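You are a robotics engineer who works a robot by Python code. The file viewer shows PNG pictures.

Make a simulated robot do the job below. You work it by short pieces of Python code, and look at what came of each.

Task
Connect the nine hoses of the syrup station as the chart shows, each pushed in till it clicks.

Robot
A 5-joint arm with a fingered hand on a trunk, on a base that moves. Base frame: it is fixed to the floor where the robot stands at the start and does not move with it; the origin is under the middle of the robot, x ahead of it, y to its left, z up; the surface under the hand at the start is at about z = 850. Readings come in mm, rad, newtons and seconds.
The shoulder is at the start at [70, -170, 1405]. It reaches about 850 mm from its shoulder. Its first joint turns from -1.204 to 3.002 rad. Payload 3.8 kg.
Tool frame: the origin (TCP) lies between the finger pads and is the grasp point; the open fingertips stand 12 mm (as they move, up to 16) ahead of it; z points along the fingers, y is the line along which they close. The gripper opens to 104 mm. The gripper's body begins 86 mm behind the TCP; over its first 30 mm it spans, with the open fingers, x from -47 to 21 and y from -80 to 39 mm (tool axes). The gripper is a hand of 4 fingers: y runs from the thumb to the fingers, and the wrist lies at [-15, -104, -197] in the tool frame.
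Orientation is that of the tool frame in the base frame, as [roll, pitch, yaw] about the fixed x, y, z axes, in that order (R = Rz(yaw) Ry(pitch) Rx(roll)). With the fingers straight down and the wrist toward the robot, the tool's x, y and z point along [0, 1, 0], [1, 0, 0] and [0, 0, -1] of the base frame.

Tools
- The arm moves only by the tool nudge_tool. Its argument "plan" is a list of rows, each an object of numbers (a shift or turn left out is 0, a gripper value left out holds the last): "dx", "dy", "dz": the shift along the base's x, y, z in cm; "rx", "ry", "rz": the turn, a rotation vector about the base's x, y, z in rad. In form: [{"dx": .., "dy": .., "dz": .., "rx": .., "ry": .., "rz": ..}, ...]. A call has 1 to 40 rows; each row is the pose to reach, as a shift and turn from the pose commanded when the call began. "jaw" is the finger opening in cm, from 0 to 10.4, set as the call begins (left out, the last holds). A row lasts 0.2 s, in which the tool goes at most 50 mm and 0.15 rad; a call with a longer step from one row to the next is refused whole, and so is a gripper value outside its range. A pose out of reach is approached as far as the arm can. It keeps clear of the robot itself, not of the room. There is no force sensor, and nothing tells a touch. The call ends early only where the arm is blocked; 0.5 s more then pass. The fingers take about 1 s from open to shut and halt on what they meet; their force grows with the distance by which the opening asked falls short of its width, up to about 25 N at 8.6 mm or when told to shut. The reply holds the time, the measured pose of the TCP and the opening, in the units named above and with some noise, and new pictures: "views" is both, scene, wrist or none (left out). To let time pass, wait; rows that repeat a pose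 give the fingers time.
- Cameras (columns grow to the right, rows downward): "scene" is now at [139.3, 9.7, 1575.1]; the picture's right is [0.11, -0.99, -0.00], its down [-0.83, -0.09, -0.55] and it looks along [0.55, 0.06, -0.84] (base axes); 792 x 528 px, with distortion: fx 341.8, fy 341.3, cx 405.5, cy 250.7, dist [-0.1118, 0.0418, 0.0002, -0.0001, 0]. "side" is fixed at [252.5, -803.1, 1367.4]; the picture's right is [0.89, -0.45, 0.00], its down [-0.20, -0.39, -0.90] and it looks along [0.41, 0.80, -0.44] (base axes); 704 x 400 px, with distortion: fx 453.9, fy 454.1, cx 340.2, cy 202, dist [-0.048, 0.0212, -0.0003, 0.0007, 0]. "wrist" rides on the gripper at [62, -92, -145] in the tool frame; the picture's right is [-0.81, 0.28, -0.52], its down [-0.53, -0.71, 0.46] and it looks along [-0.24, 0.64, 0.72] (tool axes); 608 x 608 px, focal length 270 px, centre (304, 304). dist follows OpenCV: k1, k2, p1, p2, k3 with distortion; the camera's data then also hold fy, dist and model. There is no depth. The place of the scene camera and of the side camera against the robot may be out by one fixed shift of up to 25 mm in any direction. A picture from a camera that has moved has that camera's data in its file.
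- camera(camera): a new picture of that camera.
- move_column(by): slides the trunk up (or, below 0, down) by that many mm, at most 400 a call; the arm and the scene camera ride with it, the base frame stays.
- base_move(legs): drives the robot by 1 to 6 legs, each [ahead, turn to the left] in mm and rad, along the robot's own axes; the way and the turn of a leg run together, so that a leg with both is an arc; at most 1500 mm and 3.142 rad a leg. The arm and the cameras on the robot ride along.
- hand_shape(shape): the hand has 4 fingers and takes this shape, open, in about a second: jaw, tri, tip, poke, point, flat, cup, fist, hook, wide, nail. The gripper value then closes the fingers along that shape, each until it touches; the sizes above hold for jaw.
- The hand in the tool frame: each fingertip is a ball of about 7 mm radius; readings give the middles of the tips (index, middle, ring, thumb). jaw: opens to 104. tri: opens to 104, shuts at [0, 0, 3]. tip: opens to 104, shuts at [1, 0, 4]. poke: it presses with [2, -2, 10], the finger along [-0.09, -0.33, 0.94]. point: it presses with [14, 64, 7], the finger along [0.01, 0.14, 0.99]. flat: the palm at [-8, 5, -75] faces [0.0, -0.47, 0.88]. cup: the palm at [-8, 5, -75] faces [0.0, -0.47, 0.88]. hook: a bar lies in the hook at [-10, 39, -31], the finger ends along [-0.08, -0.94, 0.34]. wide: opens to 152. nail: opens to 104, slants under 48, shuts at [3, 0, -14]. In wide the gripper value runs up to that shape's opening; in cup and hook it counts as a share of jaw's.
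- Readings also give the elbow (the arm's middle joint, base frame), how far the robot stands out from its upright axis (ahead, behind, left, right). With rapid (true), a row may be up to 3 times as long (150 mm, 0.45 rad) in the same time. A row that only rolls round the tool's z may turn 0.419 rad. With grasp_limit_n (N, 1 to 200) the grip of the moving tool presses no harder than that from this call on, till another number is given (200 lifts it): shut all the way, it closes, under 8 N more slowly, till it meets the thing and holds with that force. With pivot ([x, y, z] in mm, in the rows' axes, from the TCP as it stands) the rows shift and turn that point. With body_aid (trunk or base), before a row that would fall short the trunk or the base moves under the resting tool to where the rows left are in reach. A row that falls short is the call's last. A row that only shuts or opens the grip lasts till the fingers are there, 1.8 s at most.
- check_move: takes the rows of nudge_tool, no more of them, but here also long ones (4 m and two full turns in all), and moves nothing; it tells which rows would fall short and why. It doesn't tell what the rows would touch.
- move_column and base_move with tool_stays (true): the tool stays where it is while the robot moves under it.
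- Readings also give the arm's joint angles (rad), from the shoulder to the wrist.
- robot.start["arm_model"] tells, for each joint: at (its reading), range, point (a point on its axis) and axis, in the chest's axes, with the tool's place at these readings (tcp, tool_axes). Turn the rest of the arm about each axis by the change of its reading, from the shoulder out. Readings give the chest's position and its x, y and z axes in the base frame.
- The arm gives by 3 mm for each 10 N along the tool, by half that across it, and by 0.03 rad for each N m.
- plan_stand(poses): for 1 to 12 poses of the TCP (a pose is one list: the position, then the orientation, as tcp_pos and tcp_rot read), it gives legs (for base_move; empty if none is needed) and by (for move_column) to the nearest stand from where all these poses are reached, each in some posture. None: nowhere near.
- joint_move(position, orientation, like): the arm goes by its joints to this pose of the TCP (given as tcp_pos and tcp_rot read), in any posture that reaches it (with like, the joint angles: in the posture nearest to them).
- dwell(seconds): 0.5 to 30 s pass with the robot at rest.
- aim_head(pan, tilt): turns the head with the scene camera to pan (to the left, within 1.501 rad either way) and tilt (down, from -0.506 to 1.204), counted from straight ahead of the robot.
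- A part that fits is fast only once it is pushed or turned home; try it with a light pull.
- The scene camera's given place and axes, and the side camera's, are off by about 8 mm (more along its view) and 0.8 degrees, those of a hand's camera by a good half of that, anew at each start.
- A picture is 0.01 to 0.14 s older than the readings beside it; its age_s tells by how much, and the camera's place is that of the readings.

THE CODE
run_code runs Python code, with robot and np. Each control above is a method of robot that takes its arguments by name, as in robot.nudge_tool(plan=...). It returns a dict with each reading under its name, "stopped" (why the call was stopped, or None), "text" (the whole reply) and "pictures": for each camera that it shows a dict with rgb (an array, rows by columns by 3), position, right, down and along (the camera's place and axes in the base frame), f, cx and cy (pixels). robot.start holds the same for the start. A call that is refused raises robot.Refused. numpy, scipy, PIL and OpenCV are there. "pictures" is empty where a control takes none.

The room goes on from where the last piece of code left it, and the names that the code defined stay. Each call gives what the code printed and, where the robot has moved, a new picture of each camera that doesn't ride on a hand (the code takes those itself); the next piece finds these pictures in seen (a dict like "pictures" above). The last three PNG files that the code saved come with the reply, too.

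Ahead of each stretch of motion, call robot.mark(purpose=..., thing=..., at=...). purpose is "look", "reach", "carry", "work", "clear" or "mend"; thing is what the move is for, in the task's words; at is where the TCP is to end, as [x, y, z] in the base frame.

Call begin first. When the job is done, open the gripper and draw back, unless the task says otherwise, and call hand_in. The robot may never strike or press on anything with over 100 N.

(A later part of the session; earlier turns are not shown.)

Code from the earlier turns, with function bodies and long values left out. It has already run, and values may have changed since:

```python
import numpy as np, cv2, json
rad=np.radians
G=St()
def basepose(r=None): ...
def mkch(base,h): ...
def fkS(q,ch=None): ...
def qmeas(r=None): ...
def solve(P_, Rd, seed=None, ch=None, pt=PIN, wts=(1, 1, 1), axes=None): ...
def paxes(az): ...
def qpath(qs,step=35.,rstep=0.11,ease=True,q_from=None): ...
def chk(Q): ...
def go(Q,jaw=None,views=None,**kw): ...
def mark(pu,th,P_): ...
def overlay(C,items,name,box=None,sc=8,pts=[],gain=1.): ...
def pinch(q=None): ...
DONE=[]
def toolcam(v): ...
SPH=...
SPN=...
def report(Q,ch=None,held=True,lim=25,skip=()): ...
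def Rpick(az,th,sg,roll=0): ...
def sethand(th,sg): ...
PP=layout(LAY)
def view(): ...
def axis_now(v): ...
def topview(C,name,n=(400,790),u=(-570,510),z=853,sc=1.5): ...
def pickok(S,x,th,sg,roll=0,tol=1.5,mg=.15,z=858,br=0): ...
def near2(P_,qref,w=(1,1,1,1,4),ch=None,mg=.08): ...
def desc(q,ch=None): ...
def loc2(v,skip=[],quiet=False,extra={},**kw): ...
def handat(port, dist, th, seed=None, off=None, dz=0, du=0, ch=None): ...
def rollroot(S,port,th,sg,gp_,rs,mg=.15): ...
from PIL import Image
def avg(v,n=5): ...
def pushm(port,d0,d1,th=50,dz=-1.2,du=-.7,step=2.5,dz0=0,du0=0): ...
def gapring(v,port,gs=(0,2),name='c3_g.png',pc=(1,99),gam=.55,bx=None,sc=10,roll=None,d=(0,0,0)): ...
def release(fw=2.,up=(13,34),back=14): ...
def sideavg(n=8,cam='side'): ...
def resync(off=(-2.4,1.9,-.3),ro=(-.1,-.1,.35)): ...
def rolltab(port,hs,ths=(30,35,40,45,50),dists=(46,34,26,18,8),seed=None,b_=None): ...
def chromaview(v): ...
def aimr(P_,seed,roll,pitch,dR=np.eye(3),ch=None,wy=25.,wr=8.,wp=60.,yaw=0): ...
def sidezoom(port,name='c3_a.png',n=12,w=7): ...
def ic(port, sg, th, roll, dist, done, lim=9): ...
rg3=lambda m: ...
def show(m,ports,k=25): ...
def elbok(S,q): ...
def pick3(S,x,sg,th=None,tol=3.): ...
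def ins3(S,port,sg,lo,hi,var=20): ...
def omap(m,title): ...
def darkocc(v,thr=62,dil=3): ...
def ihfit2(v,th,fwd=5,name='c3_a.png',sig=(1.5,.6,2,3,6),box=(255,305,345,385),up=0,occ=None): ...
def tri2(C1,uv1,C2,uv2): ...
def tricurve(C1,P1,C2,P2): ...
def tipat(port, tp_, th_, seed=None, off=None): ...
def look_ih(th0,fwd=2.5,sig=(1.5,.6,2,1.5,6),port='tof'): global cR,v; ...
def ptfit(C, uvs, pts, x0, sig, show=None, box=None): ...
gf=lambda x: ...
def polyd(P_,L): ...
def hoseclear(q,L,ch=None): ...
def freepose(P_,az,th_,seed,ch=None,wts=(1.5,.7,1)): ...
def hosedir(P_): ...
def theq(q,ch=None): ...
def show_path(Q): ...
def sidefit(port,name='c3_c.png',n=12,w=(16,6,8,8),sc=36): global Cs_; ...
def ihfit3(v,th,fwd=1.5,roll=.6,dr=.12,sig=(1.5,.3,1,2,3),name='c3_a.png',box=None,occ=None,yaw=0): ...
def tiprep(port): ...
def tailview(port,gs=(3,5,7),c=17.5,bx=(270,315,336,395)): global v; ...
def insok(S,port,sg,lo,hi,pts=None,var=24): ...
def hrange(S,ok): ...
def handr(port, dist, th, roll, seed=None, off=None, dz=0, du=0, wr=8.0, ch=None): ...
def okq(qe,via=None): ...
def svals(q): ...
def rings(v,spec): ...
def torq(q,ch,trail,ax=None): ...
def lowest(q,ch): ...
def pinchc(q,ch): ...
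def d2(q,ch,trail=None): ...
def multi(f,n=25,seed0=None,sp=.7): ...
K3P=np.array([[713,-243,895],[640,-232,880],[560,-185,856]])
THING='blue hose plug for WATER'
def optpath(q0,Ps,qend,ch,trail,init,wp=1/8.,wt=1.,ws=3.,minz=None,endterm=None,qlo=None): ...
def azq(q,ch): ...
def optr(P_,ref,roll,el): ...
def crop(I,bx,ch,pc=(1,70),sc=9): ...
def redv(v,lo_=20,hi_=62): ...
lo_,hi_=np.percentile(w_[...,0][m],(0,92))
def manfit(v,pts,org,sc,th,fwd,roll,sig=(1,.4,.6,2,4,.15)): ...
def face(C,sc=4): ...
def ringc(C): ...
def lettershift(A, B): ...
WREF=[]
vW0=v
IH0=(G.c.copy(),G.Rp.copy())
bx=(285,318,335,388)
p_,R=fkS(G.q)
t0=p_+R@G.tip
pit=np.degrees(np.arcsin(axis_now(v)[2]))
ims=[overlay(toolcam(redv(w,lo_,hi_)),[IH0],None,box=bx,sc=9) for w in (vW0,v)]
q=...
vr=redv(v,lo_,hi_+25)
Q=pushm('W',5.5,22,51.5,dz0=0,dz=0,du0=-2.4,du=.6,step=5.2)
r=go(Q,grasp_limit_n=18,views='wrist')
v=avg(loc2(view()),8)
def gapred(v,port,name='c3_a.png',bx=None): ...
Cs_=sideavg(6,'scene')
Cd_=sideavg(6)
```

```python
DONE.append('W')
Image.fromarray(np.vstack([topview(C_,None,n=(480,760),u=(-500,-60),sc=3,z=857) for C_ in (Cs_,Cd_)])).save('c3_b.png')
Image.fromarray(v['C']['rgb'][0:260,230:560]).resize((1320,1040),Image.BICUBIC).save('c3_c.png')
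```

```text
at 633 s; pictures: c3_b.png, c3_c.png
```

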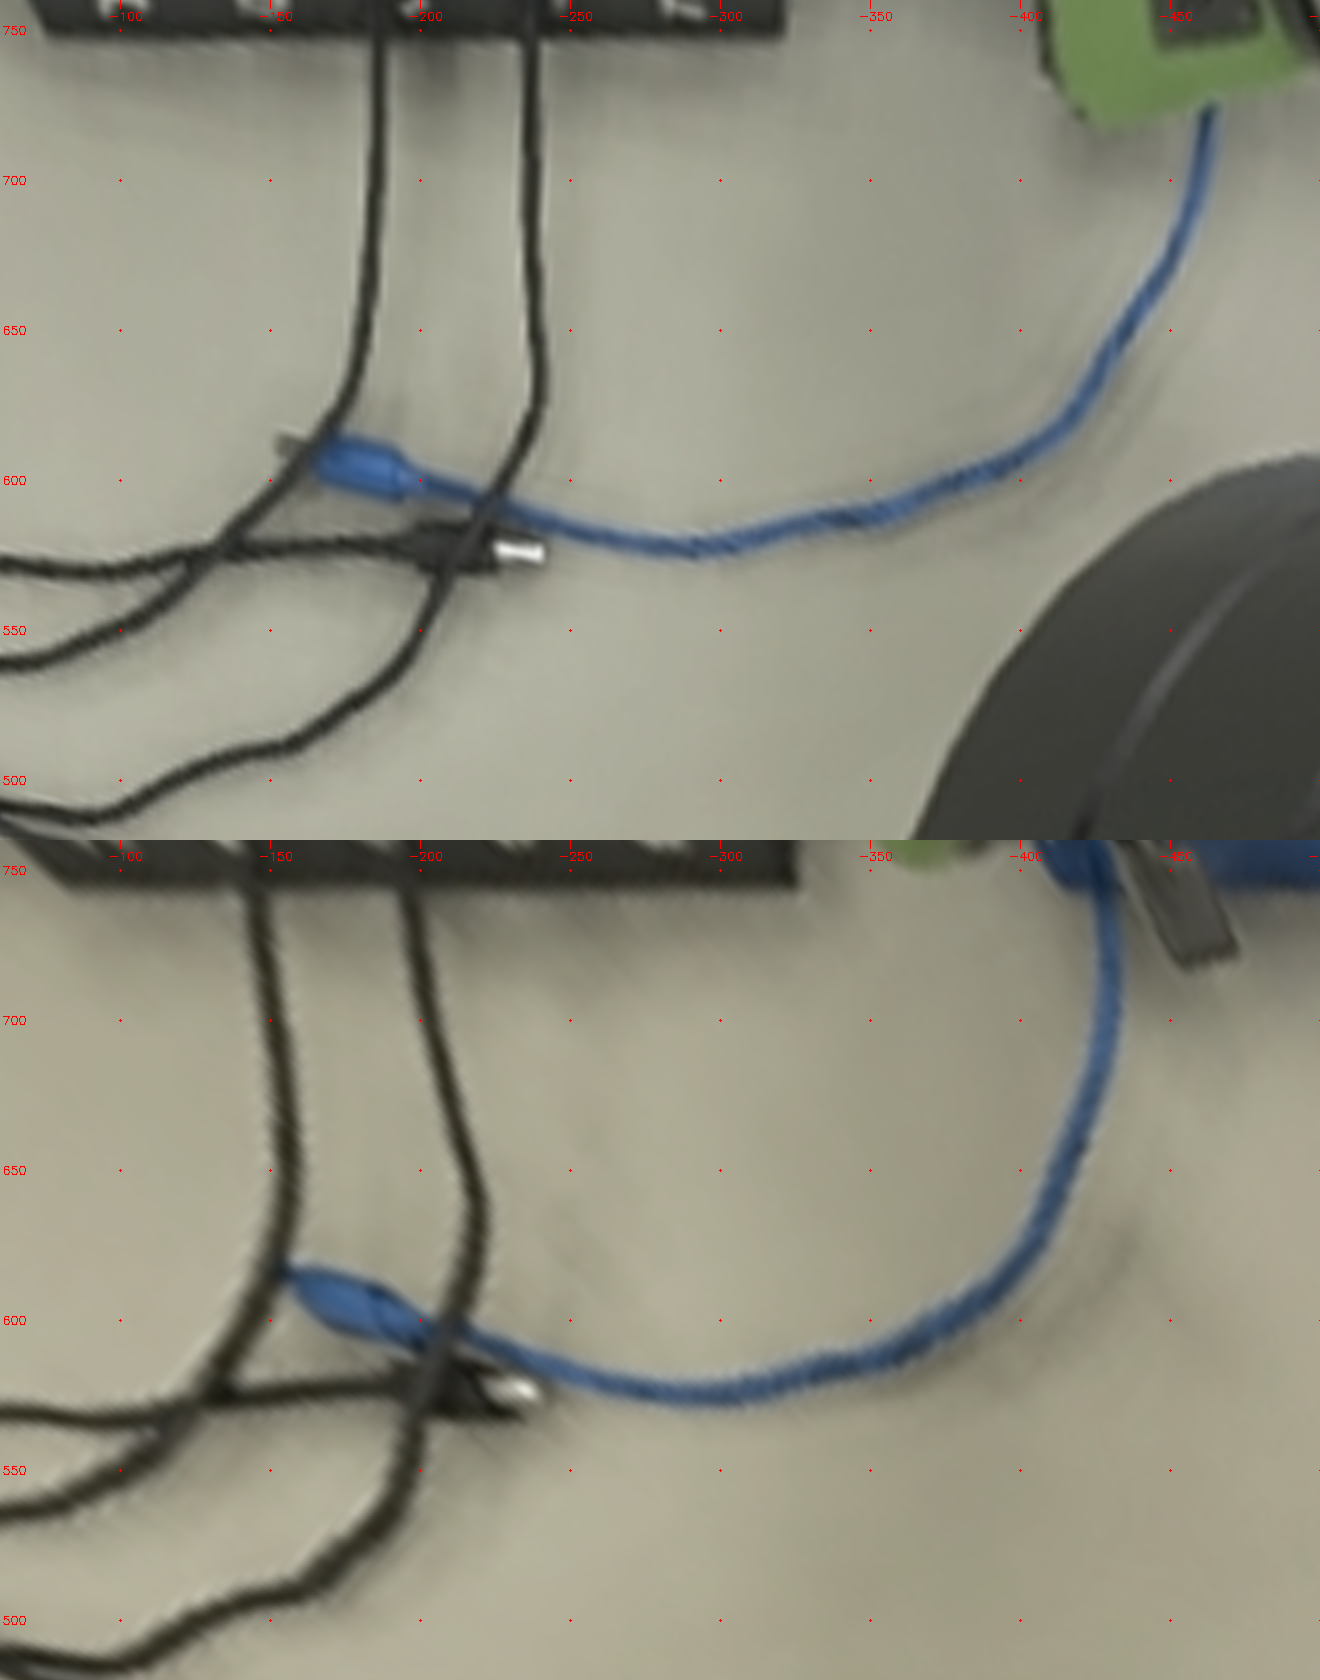

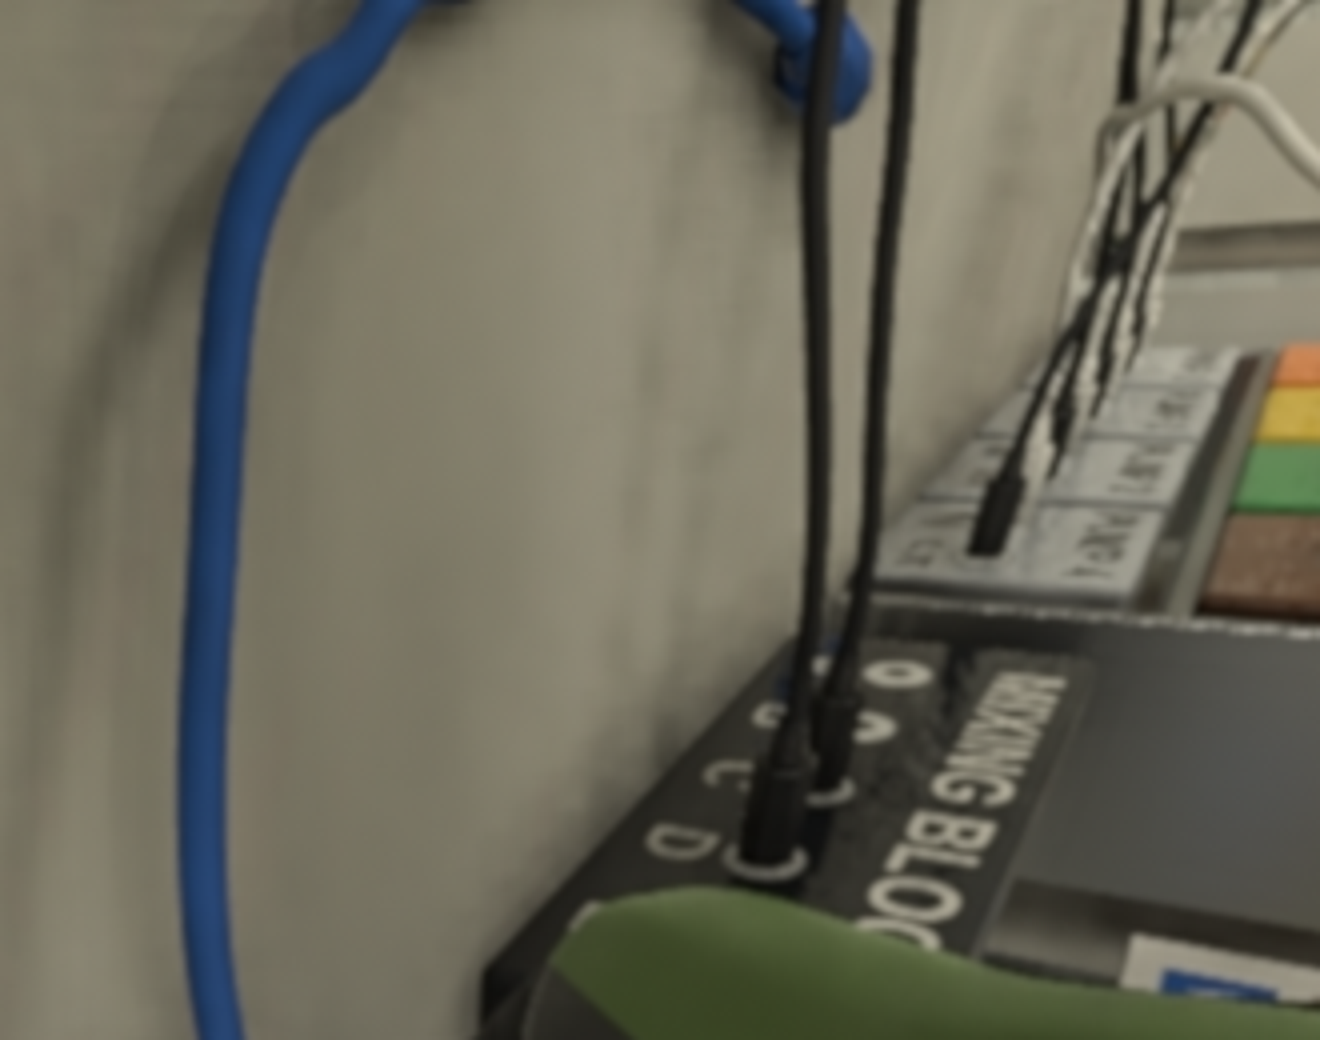

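```python
b0,h0=basepose()
def azrange(n_,u_,h,sg,hd=None,ths=None,tol=2.):
    S1=np.array([[b0[0],b0[1],b0[2] if hd is None else rad(hd),h]]);out=[]
    for az in range(-180,180,4):
        if any(pick3(S1,(n_,u_,az),sg,th=t_,tol=tol)[0] for t_ in (ths or ((26,29) if sg>0 else (44,47,50)))): out.append(az)
    if not out: return '-'
    a_=np.array(out);gs=np.split(a_,np.nonzero(np.diff(a_)>4.5)[0]+1);return ','.join('%d..%d'%(g_[0],g_[-1]) for g_ in gs)
for h in (1220,1260,1300,1335,1380):
    print(h,'+x',[azrange(n_,u_,h,1) for n_,u_ in ((590,-320),(570,-340),(540,-330),(510,-350))],'-x',[azrange(n_,u_,h,-1) for n_,u_ in ((570,-340),(510,-350))])
G.sg=1
rolltab('E',[1300,1335,1360,1400],ths=(24,28,32),dists=(55,40,30,18,5),seed=np.array([-.3,.6,1.2,.5,-2.]))
G.sg=-1
rolltab('E',[1220,1260,1300,1335],ths=(40,45,50),dists=(49,34,19,8),seed=G.q)
```

```text
1220 +x ['56..64', '56..64,76..76', '-', '-'] -x ['-', '-']
1260 +x ['68..84,92..108,132..132', '68..88', '88..88', '-'] -x ['52..52', '68..68']
1300 +x ['80..92', '88..120', '96..124', '140..144'] -x ['28..32', '44..44']
1335 +x ['84..92', '92..104', '100..108', '116..120'] -x ['8..20', '20..28']
1380 +x ['88..92', '96..100', '100..104', '108..112'] -x ['0..12', '8..16']
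1300  | th24:  28!  30!  30!  32!  33! | th28:  27!  28!  29!  30!  31! | th32:  26!  27!  28!  29!  30!
1335  | th24:  35!  36!  37!  39!  40! | th28:  34!  35!  36!  37!  38! | th32:  32!  34!  35!  36!  37!
1360  | th24:  41!  42!  43!  45!  46! | th28:  39!  41!  42!  43!  45! | th32:  38!  39!  40!  42!  43!
1400  | th24:  53!  55!  56!  58!  61! | th28:  51!  53!  55!  57!  60! | th32:  49!  52!  53!  56!  58!
1220  | th40: -10 -15 -21 -26 | th45:  -7 -11 -16 -20 | th50:  -4  -8 -11 -14
1260  | th40: -20 -25 -31 -36 | th45: -15 -19 -23 -27 | th50: -10 -13 -17 -20
1300  | th40: -30 -36 -44 -54 | th45: -22 -26 -32 -37 | th50: -14 -18 -23 -26
1335  | th40: -42 -57! -56! -55! | th45: -29 -35 -45 -53! | th50: -19 -24 -30 -35
at 633 s; pictures: none, as the robot has not moved
```

```python
for h in (1260,1300,1335,1360,1400):
    S1=np.array([[b0[0],b0[1],b0[2],h]],float);s=str(h)
    for th_,g_ in ((31,-25),(28,-10),(26,0),(24,15)):
        ra,qa=rollroot(S1,'E',th_,1,g_,np.arange(0,75,5.));s+=' | %.0f %s'%(ra[0],qa[0].round(2))
    print(s)
for h,x_,sg in ((1335,(570,-340,96),1),(1300,(570,-340,90),1),(1260,(570,-340,76),1),(1260,(590,-320,76),1),(1260,(570,-340,52),-1),(1240,(560,-340,64),-1),(1220,(560,-340,74),-1)):
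    S1=np.array([[b0[0],b0[1],b0[2],h]],float);ok,q,res=pickok(S1,np.array(x_,float),28 if sg>0 else 47,sg,roll=2 if sg>0 else -3,tol=3);ch=mkch(b0,h)
    print(h,x_,sg,ok,res.round(1),desc(q[0],ch).replace('az','(az').split('(az')[0],desc(q[0],ch).split('cam')[1],round(svals(q[0])))
```

```text
1260 | nan [0. 0. 0. 0. 0.] | nan [0. 0. 0. 0. 0.] | nan [0. 0. 0. 0. 0.] | nan [0. 0. 0. 0. 0.]
1300 | 23 [ 0.4   0.58  1.31 -1.71  2.64] | 21 [ 0.38  0.59  1.37 -1.77  2.61] | 20 [ 0.36  0.59  1.4  -1.8   2.59] | nan [0. 0. 0. 0. 0.]
1335 | 25 [ 0.39  0.54  1.21 -1.61  2.65] | 23 [ 0.37  0.55  1.27 -1.66  2.63] | 21 [ 0.35  0.56  1.31 -1.7   2.61] | 20 [ 0.32  0.56  1.36 -1.74  2.6 ]
1360 | 26 [ 0.36  0.56  1.18 -1.49  2.7 ] | 24 [ 0.37  0.53  1.19 -1.59  2.64] | 22 [ 0.35  0.53  1.23 -1.62  2.62] | 21 [ 0.32  0.53  1.29 -1.67  2.61]
1400 | 28 [ 0.38  0.51  1.02 -1.35  2.7 ] | 26 [ 0.34  0.52  1.09 -1.41  2.68] | 24 [ 0.37  0.49  1.08 -1.49  2.63] | 23 [ 0.33  0.49  1.14 -1.54  2.62]
1335 (570, -340, 96) 1 [ True] [0.7] q [-0.61  0.88  1.88 -0.64  1.84] pinch [ 568. -340.  857.]   [ 470. -350. 1008.] wrist [ 468. -442. 1011.] elbow [ 354. -669. 1141.] 90
1300 (570, -340, 90) 1 [ True] [2.2] q [-0.66  0.98  2.02 -0.82  2.03] pinch [ 564. -341.  853.]   [ 470. -340. 1007.] wrist [ 457. -431. 1011.] elbow [ 375. -675. 1133.] 69
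1260 (570, -340, 76) 1 [ True] [1.4] q [-0.61  1.    2.18 -1.18  2.2 ] pinch [ 566. -340.  855.]   [ 473. -316. 1007.] wrist [ 439. -401. 1011.] elbow [ 385. -668. 1093.] 55
1260 (590, -320, 76) 1 [ True] [-1.2] q [-0.48  0.93  2.11 -1.19  2.08] pinch [ 593. -320.  861.]   [ 494. -296. 1009.] wrist [ 459. -381. 1011.] elbow [ 380. -649. 1065.] 67
1260 (570, -340, 52) -1 [ True] [-0.3] q [-0.83  1.41  1.63  0.62 -0.14] pinch [ 571. -340.  859.]   [ 564. -515.  902.] wrist [ 584. -503.  991.] elbow [ 461. -648. 1203.] 119
1240 (560, -340, 64) -1 [ True] [1.2] q [-0.9   1.55  1.59  0.8  -0.19] pinch [ 558. -343.  856.]   [ 591. -514.  902.] wrist [ 607. -497.  991.] elbow [ 483. -624. 1213.] 129
1220 (560, -340, 74) -1 [False] [-15.8] q [-0.7   1.47  1.53  0.97 -0.16] pinch [ 582. -305.  897.]   [ 616. -482.  901.] wrist [ 634. -486.  991.] elbow [ 474. -634. 1175.] 140
at 633 s; pictures: none, as the robot has not moved
```

```python
sethand(45,-1);AXP=G.ax.copy();OFFh=np.array([-3.3,0.,1.2])
BLUE=np.array([[713,-457,895],[670,-448,886],[635,-428,872],[606,-400,858],[588,-350,853.5],[578,-290,853.5],[586,-238,853.5],[604,-178,858]])
def postq(P_,seed,th=42,az=20,roll=-3):
    return solve(np.array(P_,float)-OFFh,Rpick(az,th,-1,roll),seed,axes=paxes(rad(az)),wts=(2,.35,.15))[0]
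def tipsz(q):
    p_,R=fkS(q);P_=SPH[:,:3]@R.T+p_+OFFh;return {k:float(round(P_[SPN.index(k),2]-SPH[SPN.index(k),3]-850,1)) for k in ('itip','idip','ttip','tip2','cam')}
q=G.q;SW=[]
for P_ in ((628,-345,900),(626,-345,859),(603,-400,859),(575,-440,859),(540,-462,859)):
    q=postq(P_,q);SW.append(q);print(d2(q,G.ch),tipsz(q),hoseclear(q,BLUE),hoseclear(q,K3P))
Qa=release(fw=3,up=(13,30),back=16);print(chk(Qa),d2(Qa[-1],G.ch))
```

```text
q [-0.65  1.16  1.68  0.06  0.09] pinch [ 631. -345.  899.] az 14 el -1 roll -3 low 890 sv 101 {'itip': 43.2, 'idip': 48.0, 'ttip': 42.8, 'tip2': 42.2, 'cam': 85.6} (40, 'tip2') (81, 'imid')
q [-0.53  0.91  1.64 -0.07 -0.09] pinch [ 629. -345.  858.] az 5 el 1 roll -3 low 849 sv 103 {'itip': 2.3, 'idip': 7.1, 'ttip': 1.7, 'tip2': 0.7, 'cam': 36.4} (11, 'tmid') (70, 'ipip')
q [-0.74  1.11  1.54  0.31 -0.01] pinch [ 606. -400.  858.] az 20 el -3 roll -2 low 850 sv 101 {'itip': 2.1, 'idip': 7.1, 'ttip': 1.8, 'tip2': 1.3, 'cam': 48.9} (-9, 'itip') (131, 'rpip')
q [-0.87  1.19  1.44  0.6  -0.1 ] pinch [ 578. -440.  858.] az 33 el -4 roll -3 low 849 sv 111 {'itip': 2.2, 'idip': 7.2, 'ttip': 1.7, 'tip2': 1.2, 'cam': 51.8} (35, 'itip') (180, 'rpip')
q [-0.97  1.22  1.44  0.73 -0.2 ] pinch [ 543. -462.  858.] az 42 el -4 roll -3 low 849 sv 119 {'itip': 2.2, 'idip': 7.4, 'ttip': 1.7, 'tip2': 1.0, 'cam': 52.0} (77, 'rdip') (218, 'rpip')
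would fall short: row 5, 6 (row 5: the arm can't take that pose from this posture; short by 6.0 mm and 0.07 rad; no clear posture reaches the last pose from here; with body_aid the robot looks for a place from which the rows are in reach) q [-0.85  1.51  1.72 -0.54  0.32] pinch [ 715. -452.  926.] az -3 el 6 roll 26 low 908 sv 43
at 633 s; pictures: scene, side
```

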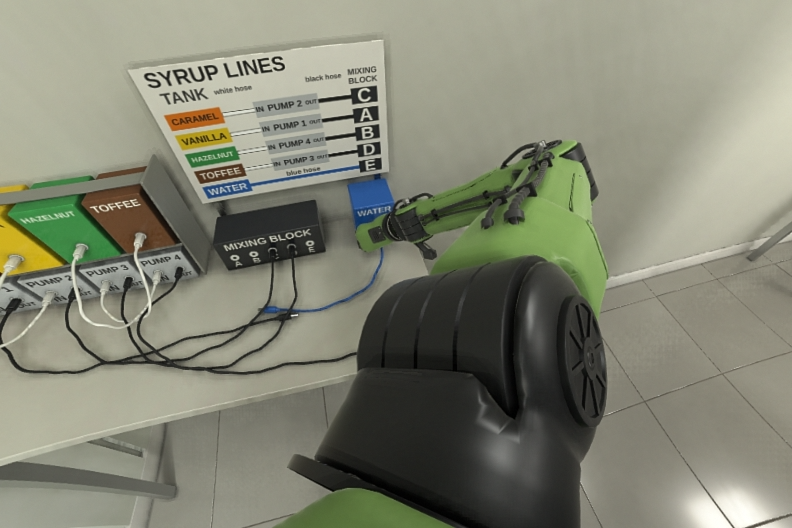

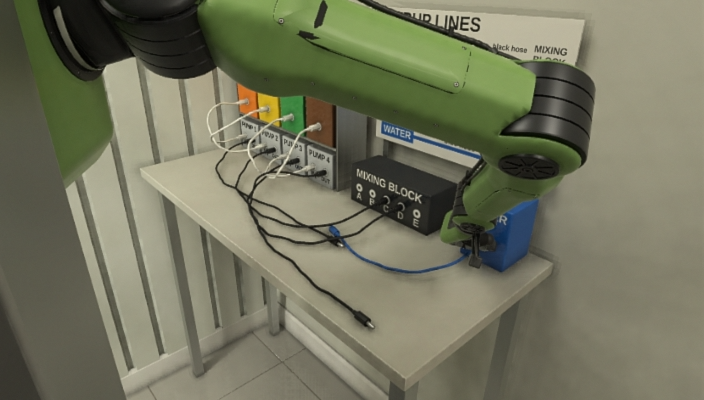

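```python
sethand(51.5,-1);Qa=release(fw=3,up=(11,17),back=5);sethand(45,-1)
qv=near2(np.array([690,-425,922.]),Qa[-1]*.6+SW[0]*.4,w=(1,2,1,1,1));print(d2(Qa[-1],G.ch),d2(qv,G.ch))
qlow=postq((624,-347,859.6),SW[1])
Q=np.vstack([Qa[:2],qpath([Qa[2],Qa[-1],qv,SW[0],qlow],step=26,q_from=Qa[1])]);print(len(Q),chk(Q));report(Q[3:],held=False);print([hoseclear(q,BLUE)[0] for q in Q])
s=chk(Q)
if 'every' in s:
    mark('clear',THING,fkS(Q[-1])[0]);r=go(Q,jaw=2.4,grasp_limit_n=200,views='wrist');v=loc2(view());Tp,TR=v['T'];ft=np.array(r['fingertips']);print([(Tp+TR@ft[i]).round(1) for i in (0,3)])
    Image.fromarray(v['C']['rgb']).resize((1216,1216),Image.BICUBIC).save('c3_b.png')
```

```text
q [-0.79  1.42  1.59 -0.29  0.23] pinch [ 725. -453.  912.] az 1 el 3 roll 21 low 897 sv 65 q [-0.78  1.4   1.78 -0.52  0.13] pinch [ 691. -424.  920.] az 3 el 6 roll 25 low 903 sv 52
15 would fall short: row 5, 6, 7 (row 5: the arm can't take that pose from this posture; short by 8.0 mm and 0.017 rad; no clear posture reaches the last pose from here; with body_aid the robot looks for a place from which the rows are in reach)
clear table/tip2:0@11 table/ttip:1@11 W/itip:2@0 table/itip:2@11 W/ttip:5@0 table/idip:6@11 water/rpip:8@0 water/rdip:9@0 water/ttip:11@0 water/itip:12@0 water/tip2:12@0 table/imid:13@11 | margin 0.36
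[13, 13, 13, 13, 14, 23, 30, 28, 31, 36, 41, 41, 28, 19, 12]
at 633 s; pictures: scene, side
```

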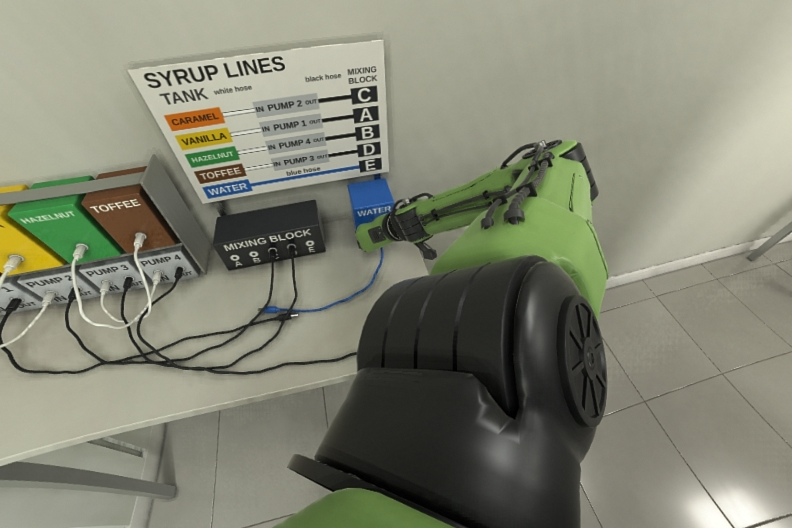

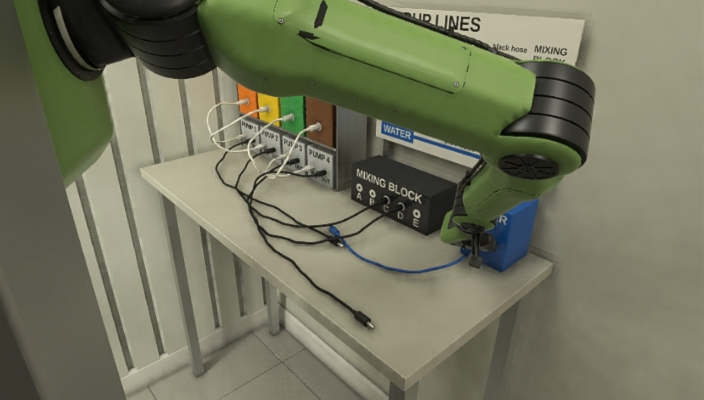

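```python
for q0_ in (-1.05,-.85,-.6,-.3,0):
    s=str(q0_)
    for q1_ in (1.36,1.40,1.44,1.5,1.6):
        via=[np.array([q0_,1.2,1.55,.5,0.])];t=okq([q0_,q1_,1.55,.6,-.1],via);s+=' | %.2f %s'%(q1_,'ok' if t=='ok' else 'NO')
    print(s)
print(okq([-.85,1.5,1.55,.6,-.1],[np.array([-.85,1.2,1.55,.5,0.])]))
print(robot.start['arm_model'])
```

```text
-1.05 | 1.36 NO | 1.40 NO | 1.44 NO | 1.50 NO | 1.60 NO
-0.85 | 1.36 ok | 1.40 ok | 1.44 ok | 1.50 ok | 1.60 ok
-0.6 | 1.36 ok | 1.40 ok | 1.44 ok | 1.50 ok | 1.60 ok
-0.3 | 1.36 ok | 1.40 ok | 1.44 ok | 1.50 ok | 1.60 ok
0 | 1.36 ok | 1.40 NO | 1.44 NO | 1.50 NO | 1.60 NO
ok
{'at': [-0.92468, 2.52567, 0.0, 1.99526, 0.0, -0.42412, 2.52549], 'range': [[-1.15192, 2.96706], [-0.40143, 2.56563], [0.0, 0.0], [0.03491, 2.51327], [0.0, 0.0], [-2.00713, 2.00713], [-3.00197, 3.00197]], 'point': [[69.9, -100.1, 0.1], [69.9, -169.3, 0.1], [136.3, -228.1, 50.2], [309.0, -365.4, 143.4], [359.4, -359.4, 62.5], [413.5, -313.6, -116.7], [446.6, -313.6, -160.7]], 'axis': [[0.0, -1.0, 0.0002], [-0.6021, 0.0002, 0.7984], [0.0, 0.0, 0.0], [0.4612, 0.8163, 0.3477], [0.0, 0.0, 0.0], [0.4612, 0.8163, 0.3477], [0.602, 0.0, -0.7985]], 'slides': [False, False, False, False, False, False, False], 'tcp': [517.9, -298.6, -314.0], 'tool_axes': [[-0.0003, 1.0, -0.0003], [1.0, 0.0003, 0.0002], [0.0002, -0.0003, -1.0]]}
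at 633 s; pictures: scene, side
```

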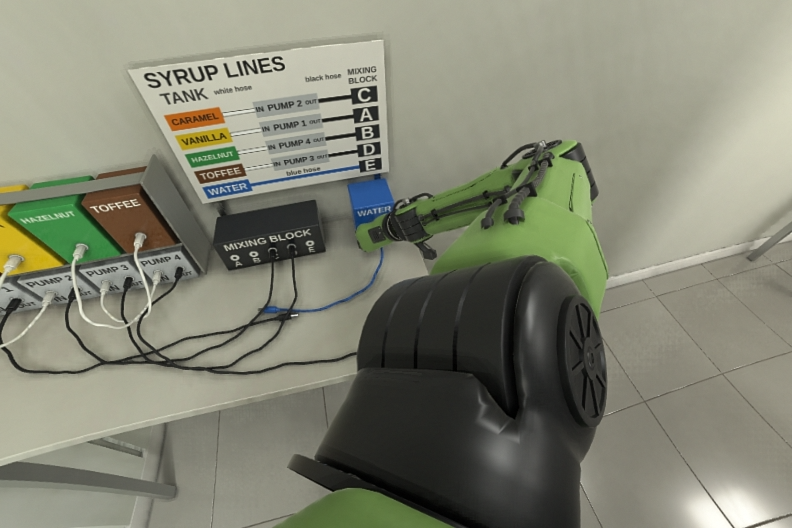

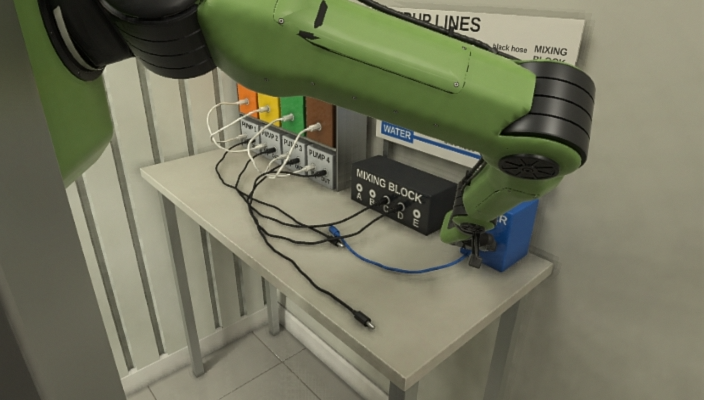

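```python
P0=pinch(Qa[0]);w_=pinch(Qa[2])-pinch(Qa[0]);print(w_)
w_=np.array([0,.3,.95]);qa_=near2(P0+w_*11,Qa[0],w=(1,4,1,1,1));qb_=near2(P0+w_*21+[-9,0,0],qa_*.8+SW[0]*.2,w=(1,4,1,1,1));qv=near2(np.array([685,-415,918.]),qb_*.55+SW[0]*.45,w=(1,4,1,1,1))
for q in (Qa[0],qa_,qb_,qv): print(d2(q,G.ch))
Q=np.vstack([Qa[:2],qpath([qa_,qb_,qv,SW[0],qlow],step=24,q_from=Qa[1])]);s=chk(Q);print(len(Q),s);report(Q[4:],held=False);print([hoseclear(q,BLUE)[0] for q in Q])
if 'every' in s:
    mark('clear',THING,fkS(Q[-1])[0]);r=go(Q,jaw=2.4,grasp_limit_n=200,views='wrist');v=loc2(view());Tp,TR=v['T'];ft=np.array(r['fingertips']);print([(Tp+TR@ft[i]).round(1) for i in (0,3)])
    Image.fromarray(v['C']['rgb']).resize((1216,1216),Image.BICUBIC).save('c3_b.png')
```

```text
[-2.73  3.18 10.91]
q [-0.65  1.24  1.48 -0.16  0.03] pinch [ 733. -457.  894.] az 2 el 6 roll 17 low 881 sv 83
q [-0.66  1.27  1.54 -0.28  0.01] pinch [ 734. -453.  903.] az 2 el 8 roll 20 low 888 sv 74
q [-0.66  1.28  1.64 -0.47 -0.01] pinch [ 725. -450.  912.] az 0 el 10 roll 25 low 895 sv 60
q [-0.67  1.26  1.8  -0.59 -0.02] pinch [ 686. -414.  916.] az 1 el 9 roll 23 low 900 sv 55
16 every row is in reach
clear table/tip2:0@11 table/ttip:1@11 table/itip:2@11 W/itip:4@0 table/idip:6@11 W/ttip:7@0 water/rpip:9@0 water/itip:12@0 water/rdip:13@0 water/ttip:13@0 table/imid:13@11 water/idip:15@0 | margin 0.48
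[13, 13, 14, 15, 14, 16, 26, 28, 29, 34, 41, 46, 44, 26, 18, 12]
time_s: 636.3
tcp_pos: [752.7, -208.0, 901.9]
tcp_rot: [-2.724, 0.823, -2.486]
finger_gap: 24.2
shape: nail
fingertips: [[1.8, 18.5, -13.1], [-9.9, -3.9, -46.5], [-24.5, -7.0, -54.9], [2.6, -20.0, -15.1]]
joint angles: [-0.677, 1.237, 0.0, 1.782, 0.0, -0.387, 0.017]
elbow: [582.6, -533.6, 1233.5]
out of reach, approached as far as the arm can: row 10 (row 10: the arm can't take that pose from this posture; short by 11.0 mm and 0.052 rad)
joints allow a turn about the tool's z of: [0.0, 0.0]
trunk travel left (down, up): [-792.0, 148.0]
robot x, y, heading: [121.7, -369.9, 1.184]
stands out: [426.0, 272.0, 309.0, 559.0]
chest position: [119.8, -370.0, 1338.8]
chest axes: [[0.3769, 0.9263, 0.0], [-0.9263, 0.3769, 0.0003], [0.0003, -0.0001, 1.0]]
head pan, tilt: [-1.201, 0.852]
t 636.3 stop None pinch [ 665.4 -387.6  908.9] err [ 38.8 -43.2  51.1] [-19.11  -5.37  -0.75] gap 24.2 dq [-0.131  0.316  0.142 -0.329  0.1  ] base [  24.6 -389.3] 53.54 1335.0
marks  maxres 0.0 d [0. 0. 0. 0. 0. 0.] pinch [ 665.4 -386.2  909.1] off [ 38.1 -39.2  50.7]
[array([ 665.4, -367. ,  903.8]), array([ 666.7, -403.9,  915. ])]
at 636 s; pictures: scene, side, c3_b.png
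```

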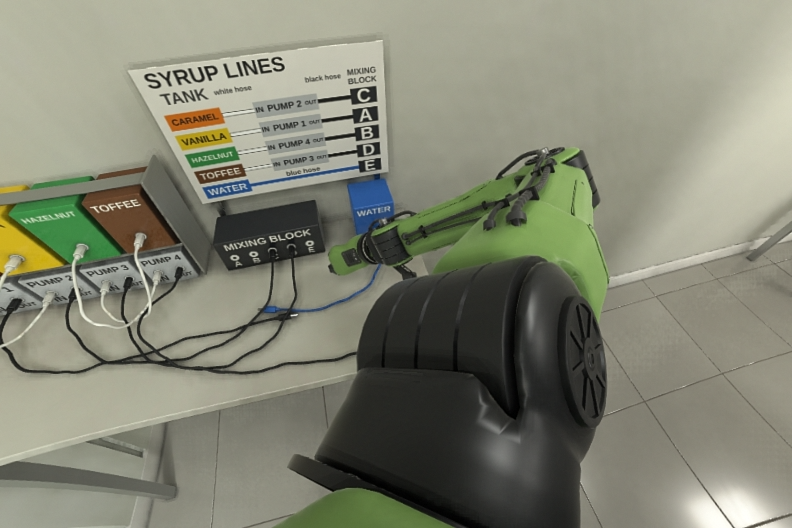

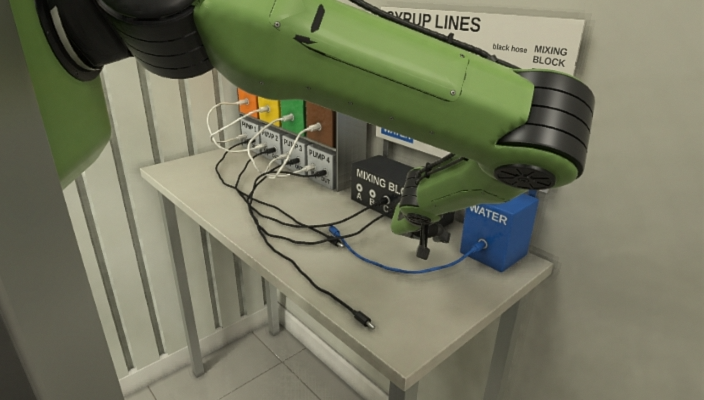

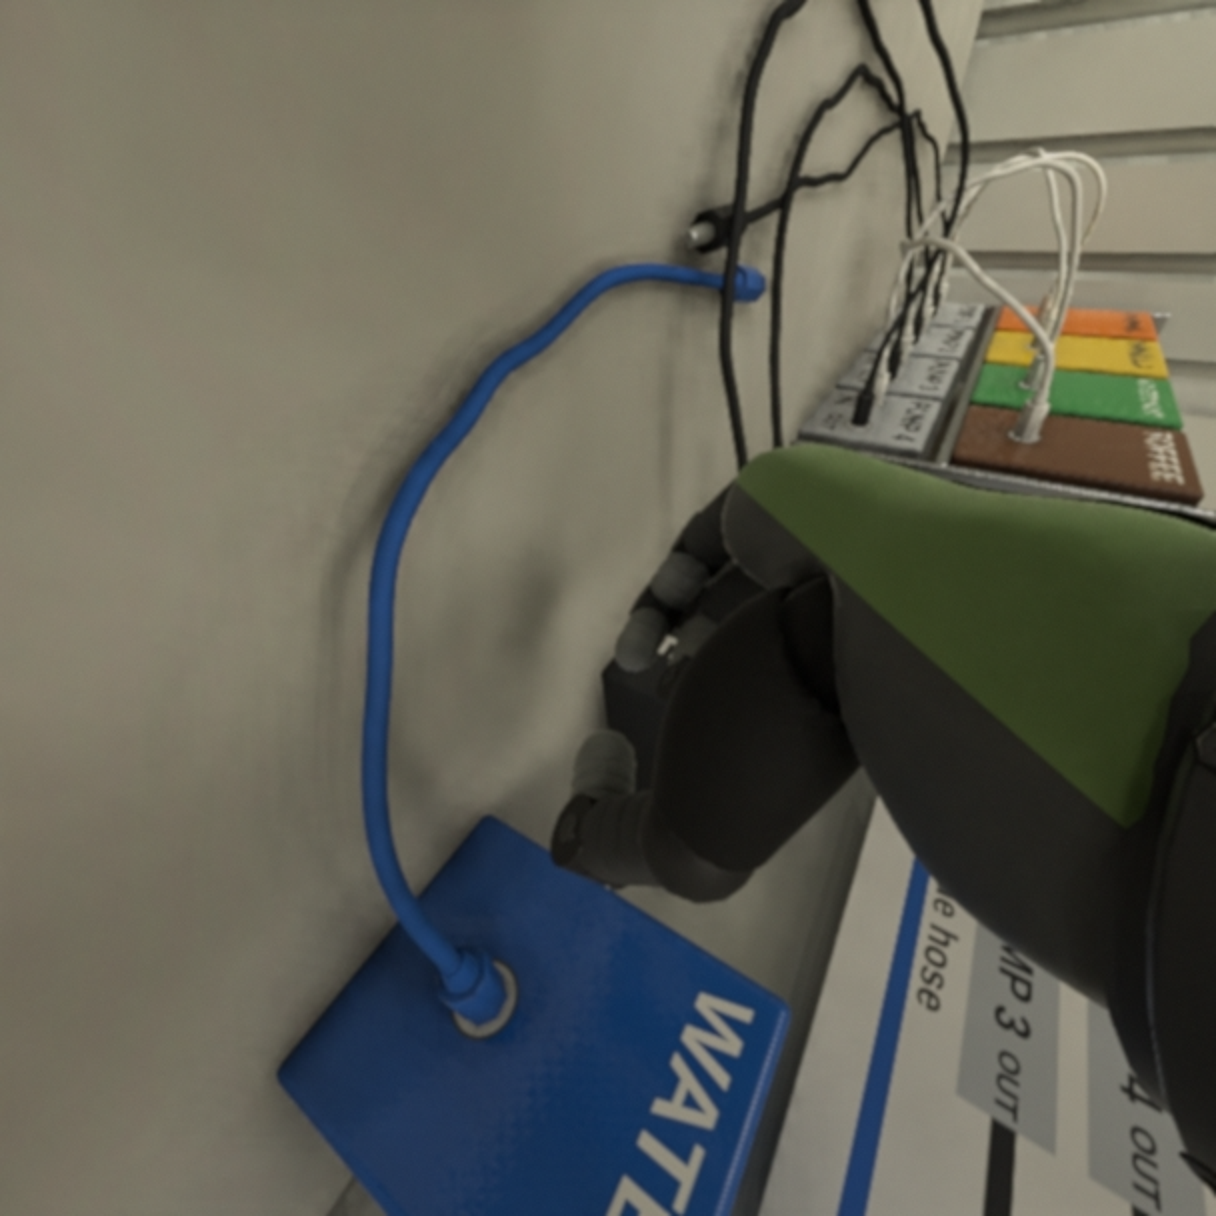

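```python
print(Q[7:12].round(2))
resync(off=(-3.3,-.3,1.8),ro=(-.5,.35,0));print(G.q.round(3),qmeas(G.r))
qm=near2(np.array([636,-355,892.]),G.q*.4+qlow*.6,w=(1,1,1,1,1))
Q=qpath([qm,qlow],step=18,rstep=.06);s=chk(Q);print(len(Q),s,[round(svals(q)) for q in Q],[hoseclear(q,BLUE)[0] for q in Q])
if 'every' in s:
    mark('mend','blue hose, to draw its free plug out from under the black hoses',fkS(Q[-1])[0]);r=go(Q,views='wrist');v=loc2(view());Tp,TR=v['T'];ft=np.array(r['fingertips']);print([(Tp+TR@ft[i]).round(1) for i in (0,3)])
    Image.fromarray(v['C']['rgb']).resize((1216,1216),Image.BICUBIC).save('c3_b.png')
```

```text
[[-0.67  1.25  1.8  -0.55 -0.01]
 [-0.67  1.24  1.78 -0.43  0.01]
 [-0.67  1.23  1.77 -0.31  0.03]
 [-0.66  1.22  1.75 -0.2   0.05]
 [-0.66  1.21  1.73 -0.08  0.07]]
resync dq [-0.13  0.32  0.14 -0.32  0.1 ] res [ 0.36  0.58 -0.43 -0.62  0.48 -0.17]
[-0.67  1.24  1.78 -0.38  0.02] [-0.68  1.24  1.78 -0.39  0.02]
9 every row is in reach [74, 78, 83, 89, 95, 101, 104, 103, 103] [31, 32, 33, 34, 32, 27, 20, 16, 12]
t 638.8 stop None pinch [ 624.2 -347.4  861.1] err [-3.1 -0.4  2.6] [ 0.06  0.36 -0.01] gap 24.2 dq [-0.004 -0.012 -0.003  0.007 -0.006] base [  24.6 -389.3] 53.54 1335.0
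marks  maxres 0.0 d [0. 0. 0. 0. 0. 0.] pinch [ 622.9 -346.1  860.7] off [-4.4  0.9  2.3]
[array([ 622.4, -326.3,  862.1]), array([ 624.7, -364.8,  860.3])]
at 639 s; pictures: scene, side, c3_b.png
```

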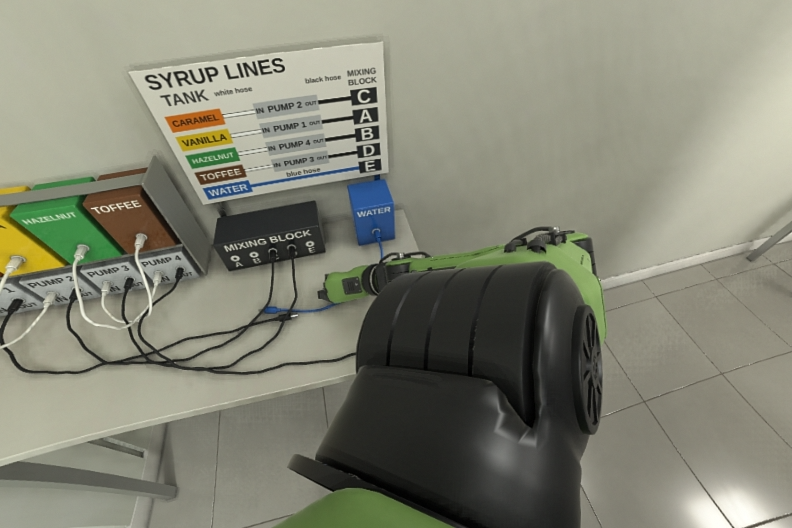

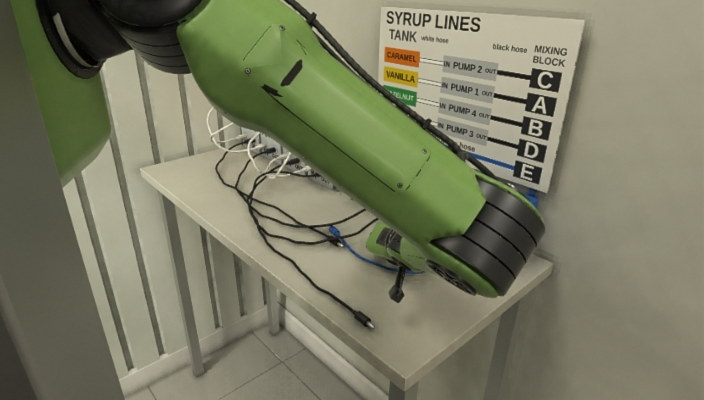

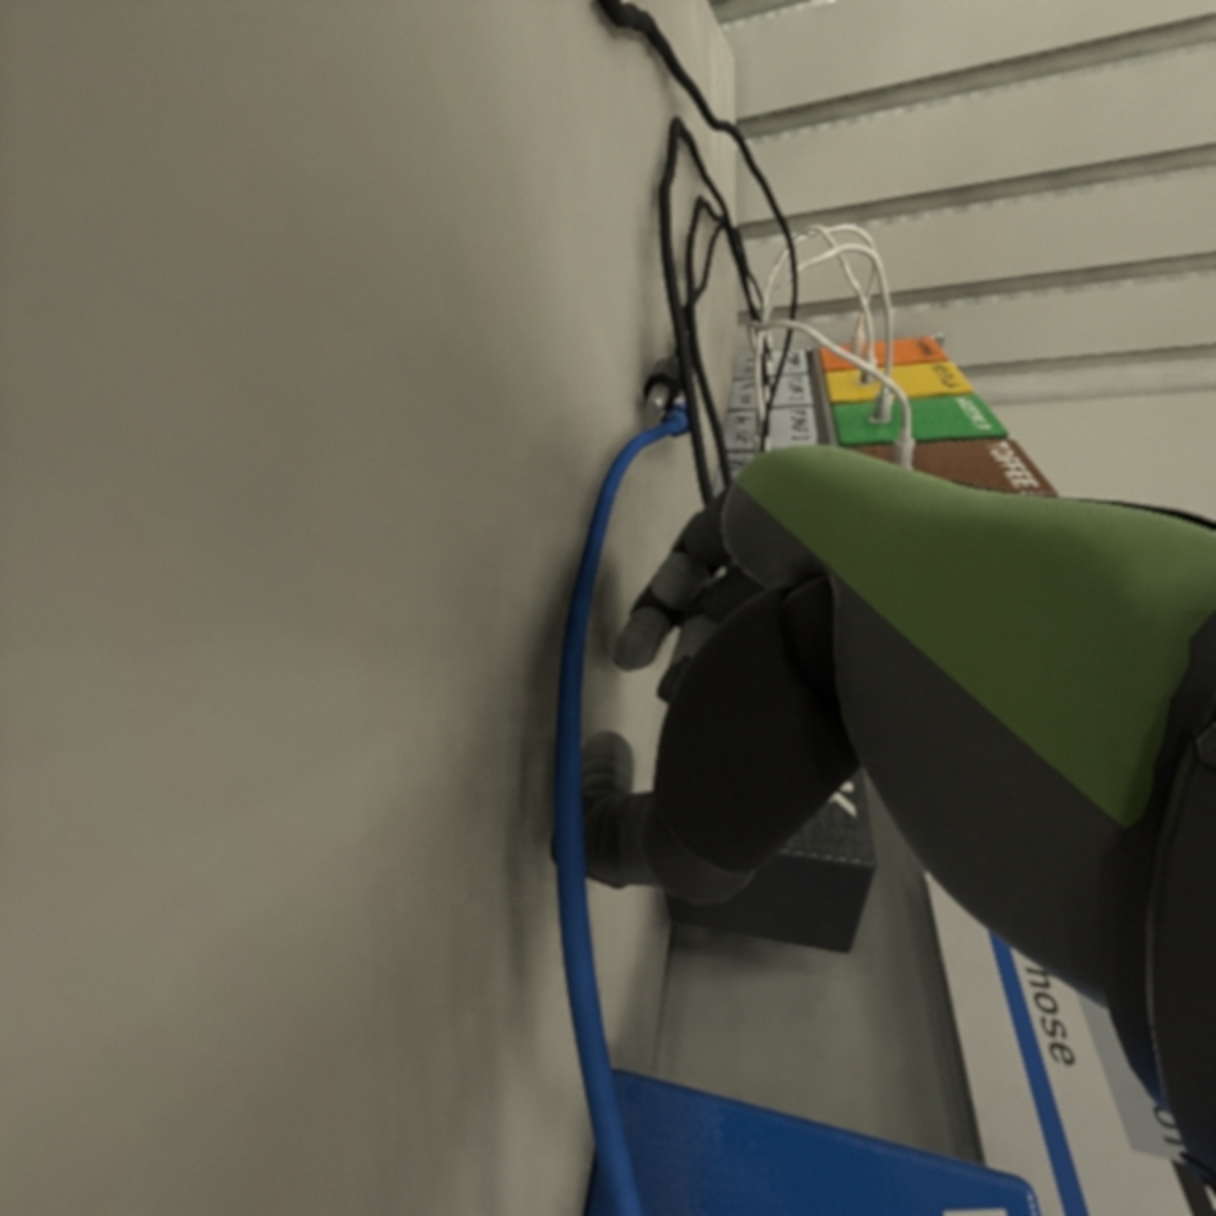

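```python
OFFh=np.array([-3.5,0.,2.4]);q=G.q;SW=[]
for P_ in ((619,-362,859.2),(603,-400,859.1),(578,-438,859.1),(548,-460,859.1)):
    q=postq(P_,q,roll=-2.5);SW.append(q);print(d2(q,G.ch),tipsz(q))
Q=qpath(SW,step=18,rstep=.06);s=chk(Q);print(len(Q),s,[tipsz(q)['tip2'] for q in Q])
if 'every' in s:
    mark('mend','blue hose, to draw its free plug out from under the black hoses',fkS(Q[-1])[0]);r=go(Q,views='wrist');v=loc2(view())
    Image.fromarray(v['C']['rgb']).resize((1216,1216),Image.BICUBIC).save('c3_b.png')
```

```text
q [-0.6   0.97  1.61  0.04 -0.05] pinch [ 622. -362.  857.] az 9 el 0 roll -3 low 848 sv 100 {'itip': 2.5, 'idip': 7.5, 'ttip': 1.9, 'tip2': 0.9, 'cam': 40.2}
q [-0.74  1.1   1.53  0.32 -0.01] pinch [ 607. -400.  857.] az 20 el -3 roll -3 low 848 sv 101 {'itip': 2.4, 'idip': 7.4, 'ttip': 1.8, 'tip2': 1.1, 'cam': 48.0}
q [-0.86  1.17  1.44  0.58 -0.09] pinch [ 582. -438.  857.] az 31 el -4 roll -3 low 848 sv 110 {'itip': 2.4, 'idip': 7.6, 'ttip': 1.7, 'tip2': 1.0, 'cam': 50.7}
q [-0.95  1.2   1.42  0.72 -0.18] pinch [ 552. -460.  857.] az 40 el -4 roll -3 low 848 sv 118 {'itip': 2.4, 'idip': 7.7, 'ttip': 1.7, 'tip2': 0.8, 'cam': 51.1}
13 every row is in reach [2.0, 1.2, 0.7, 1.0, 1.3, 1.0, 0.5, 0.5, 0.8, 1.0, 0.9, 0.8, 0.8]
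t 641.9 stop None pinch [ 548.8 -460.1  859.9] err [-2.7 -0.2  3.2] [-0.29  0.25 -0.23] gap 23.5 dq [-0.007 -0.005  0.003 -0.003 -0.001] base [  24.6 -389.3] 53.54 1335.0
marks  maxres 0.0 d [0. 0. 0. 0. 0. 0.] pinch [ 547.2 -459.9  860. ] off [-4.3  0.1  3.3]
at 642 s; pictures: scene, side, c3_b.png
```

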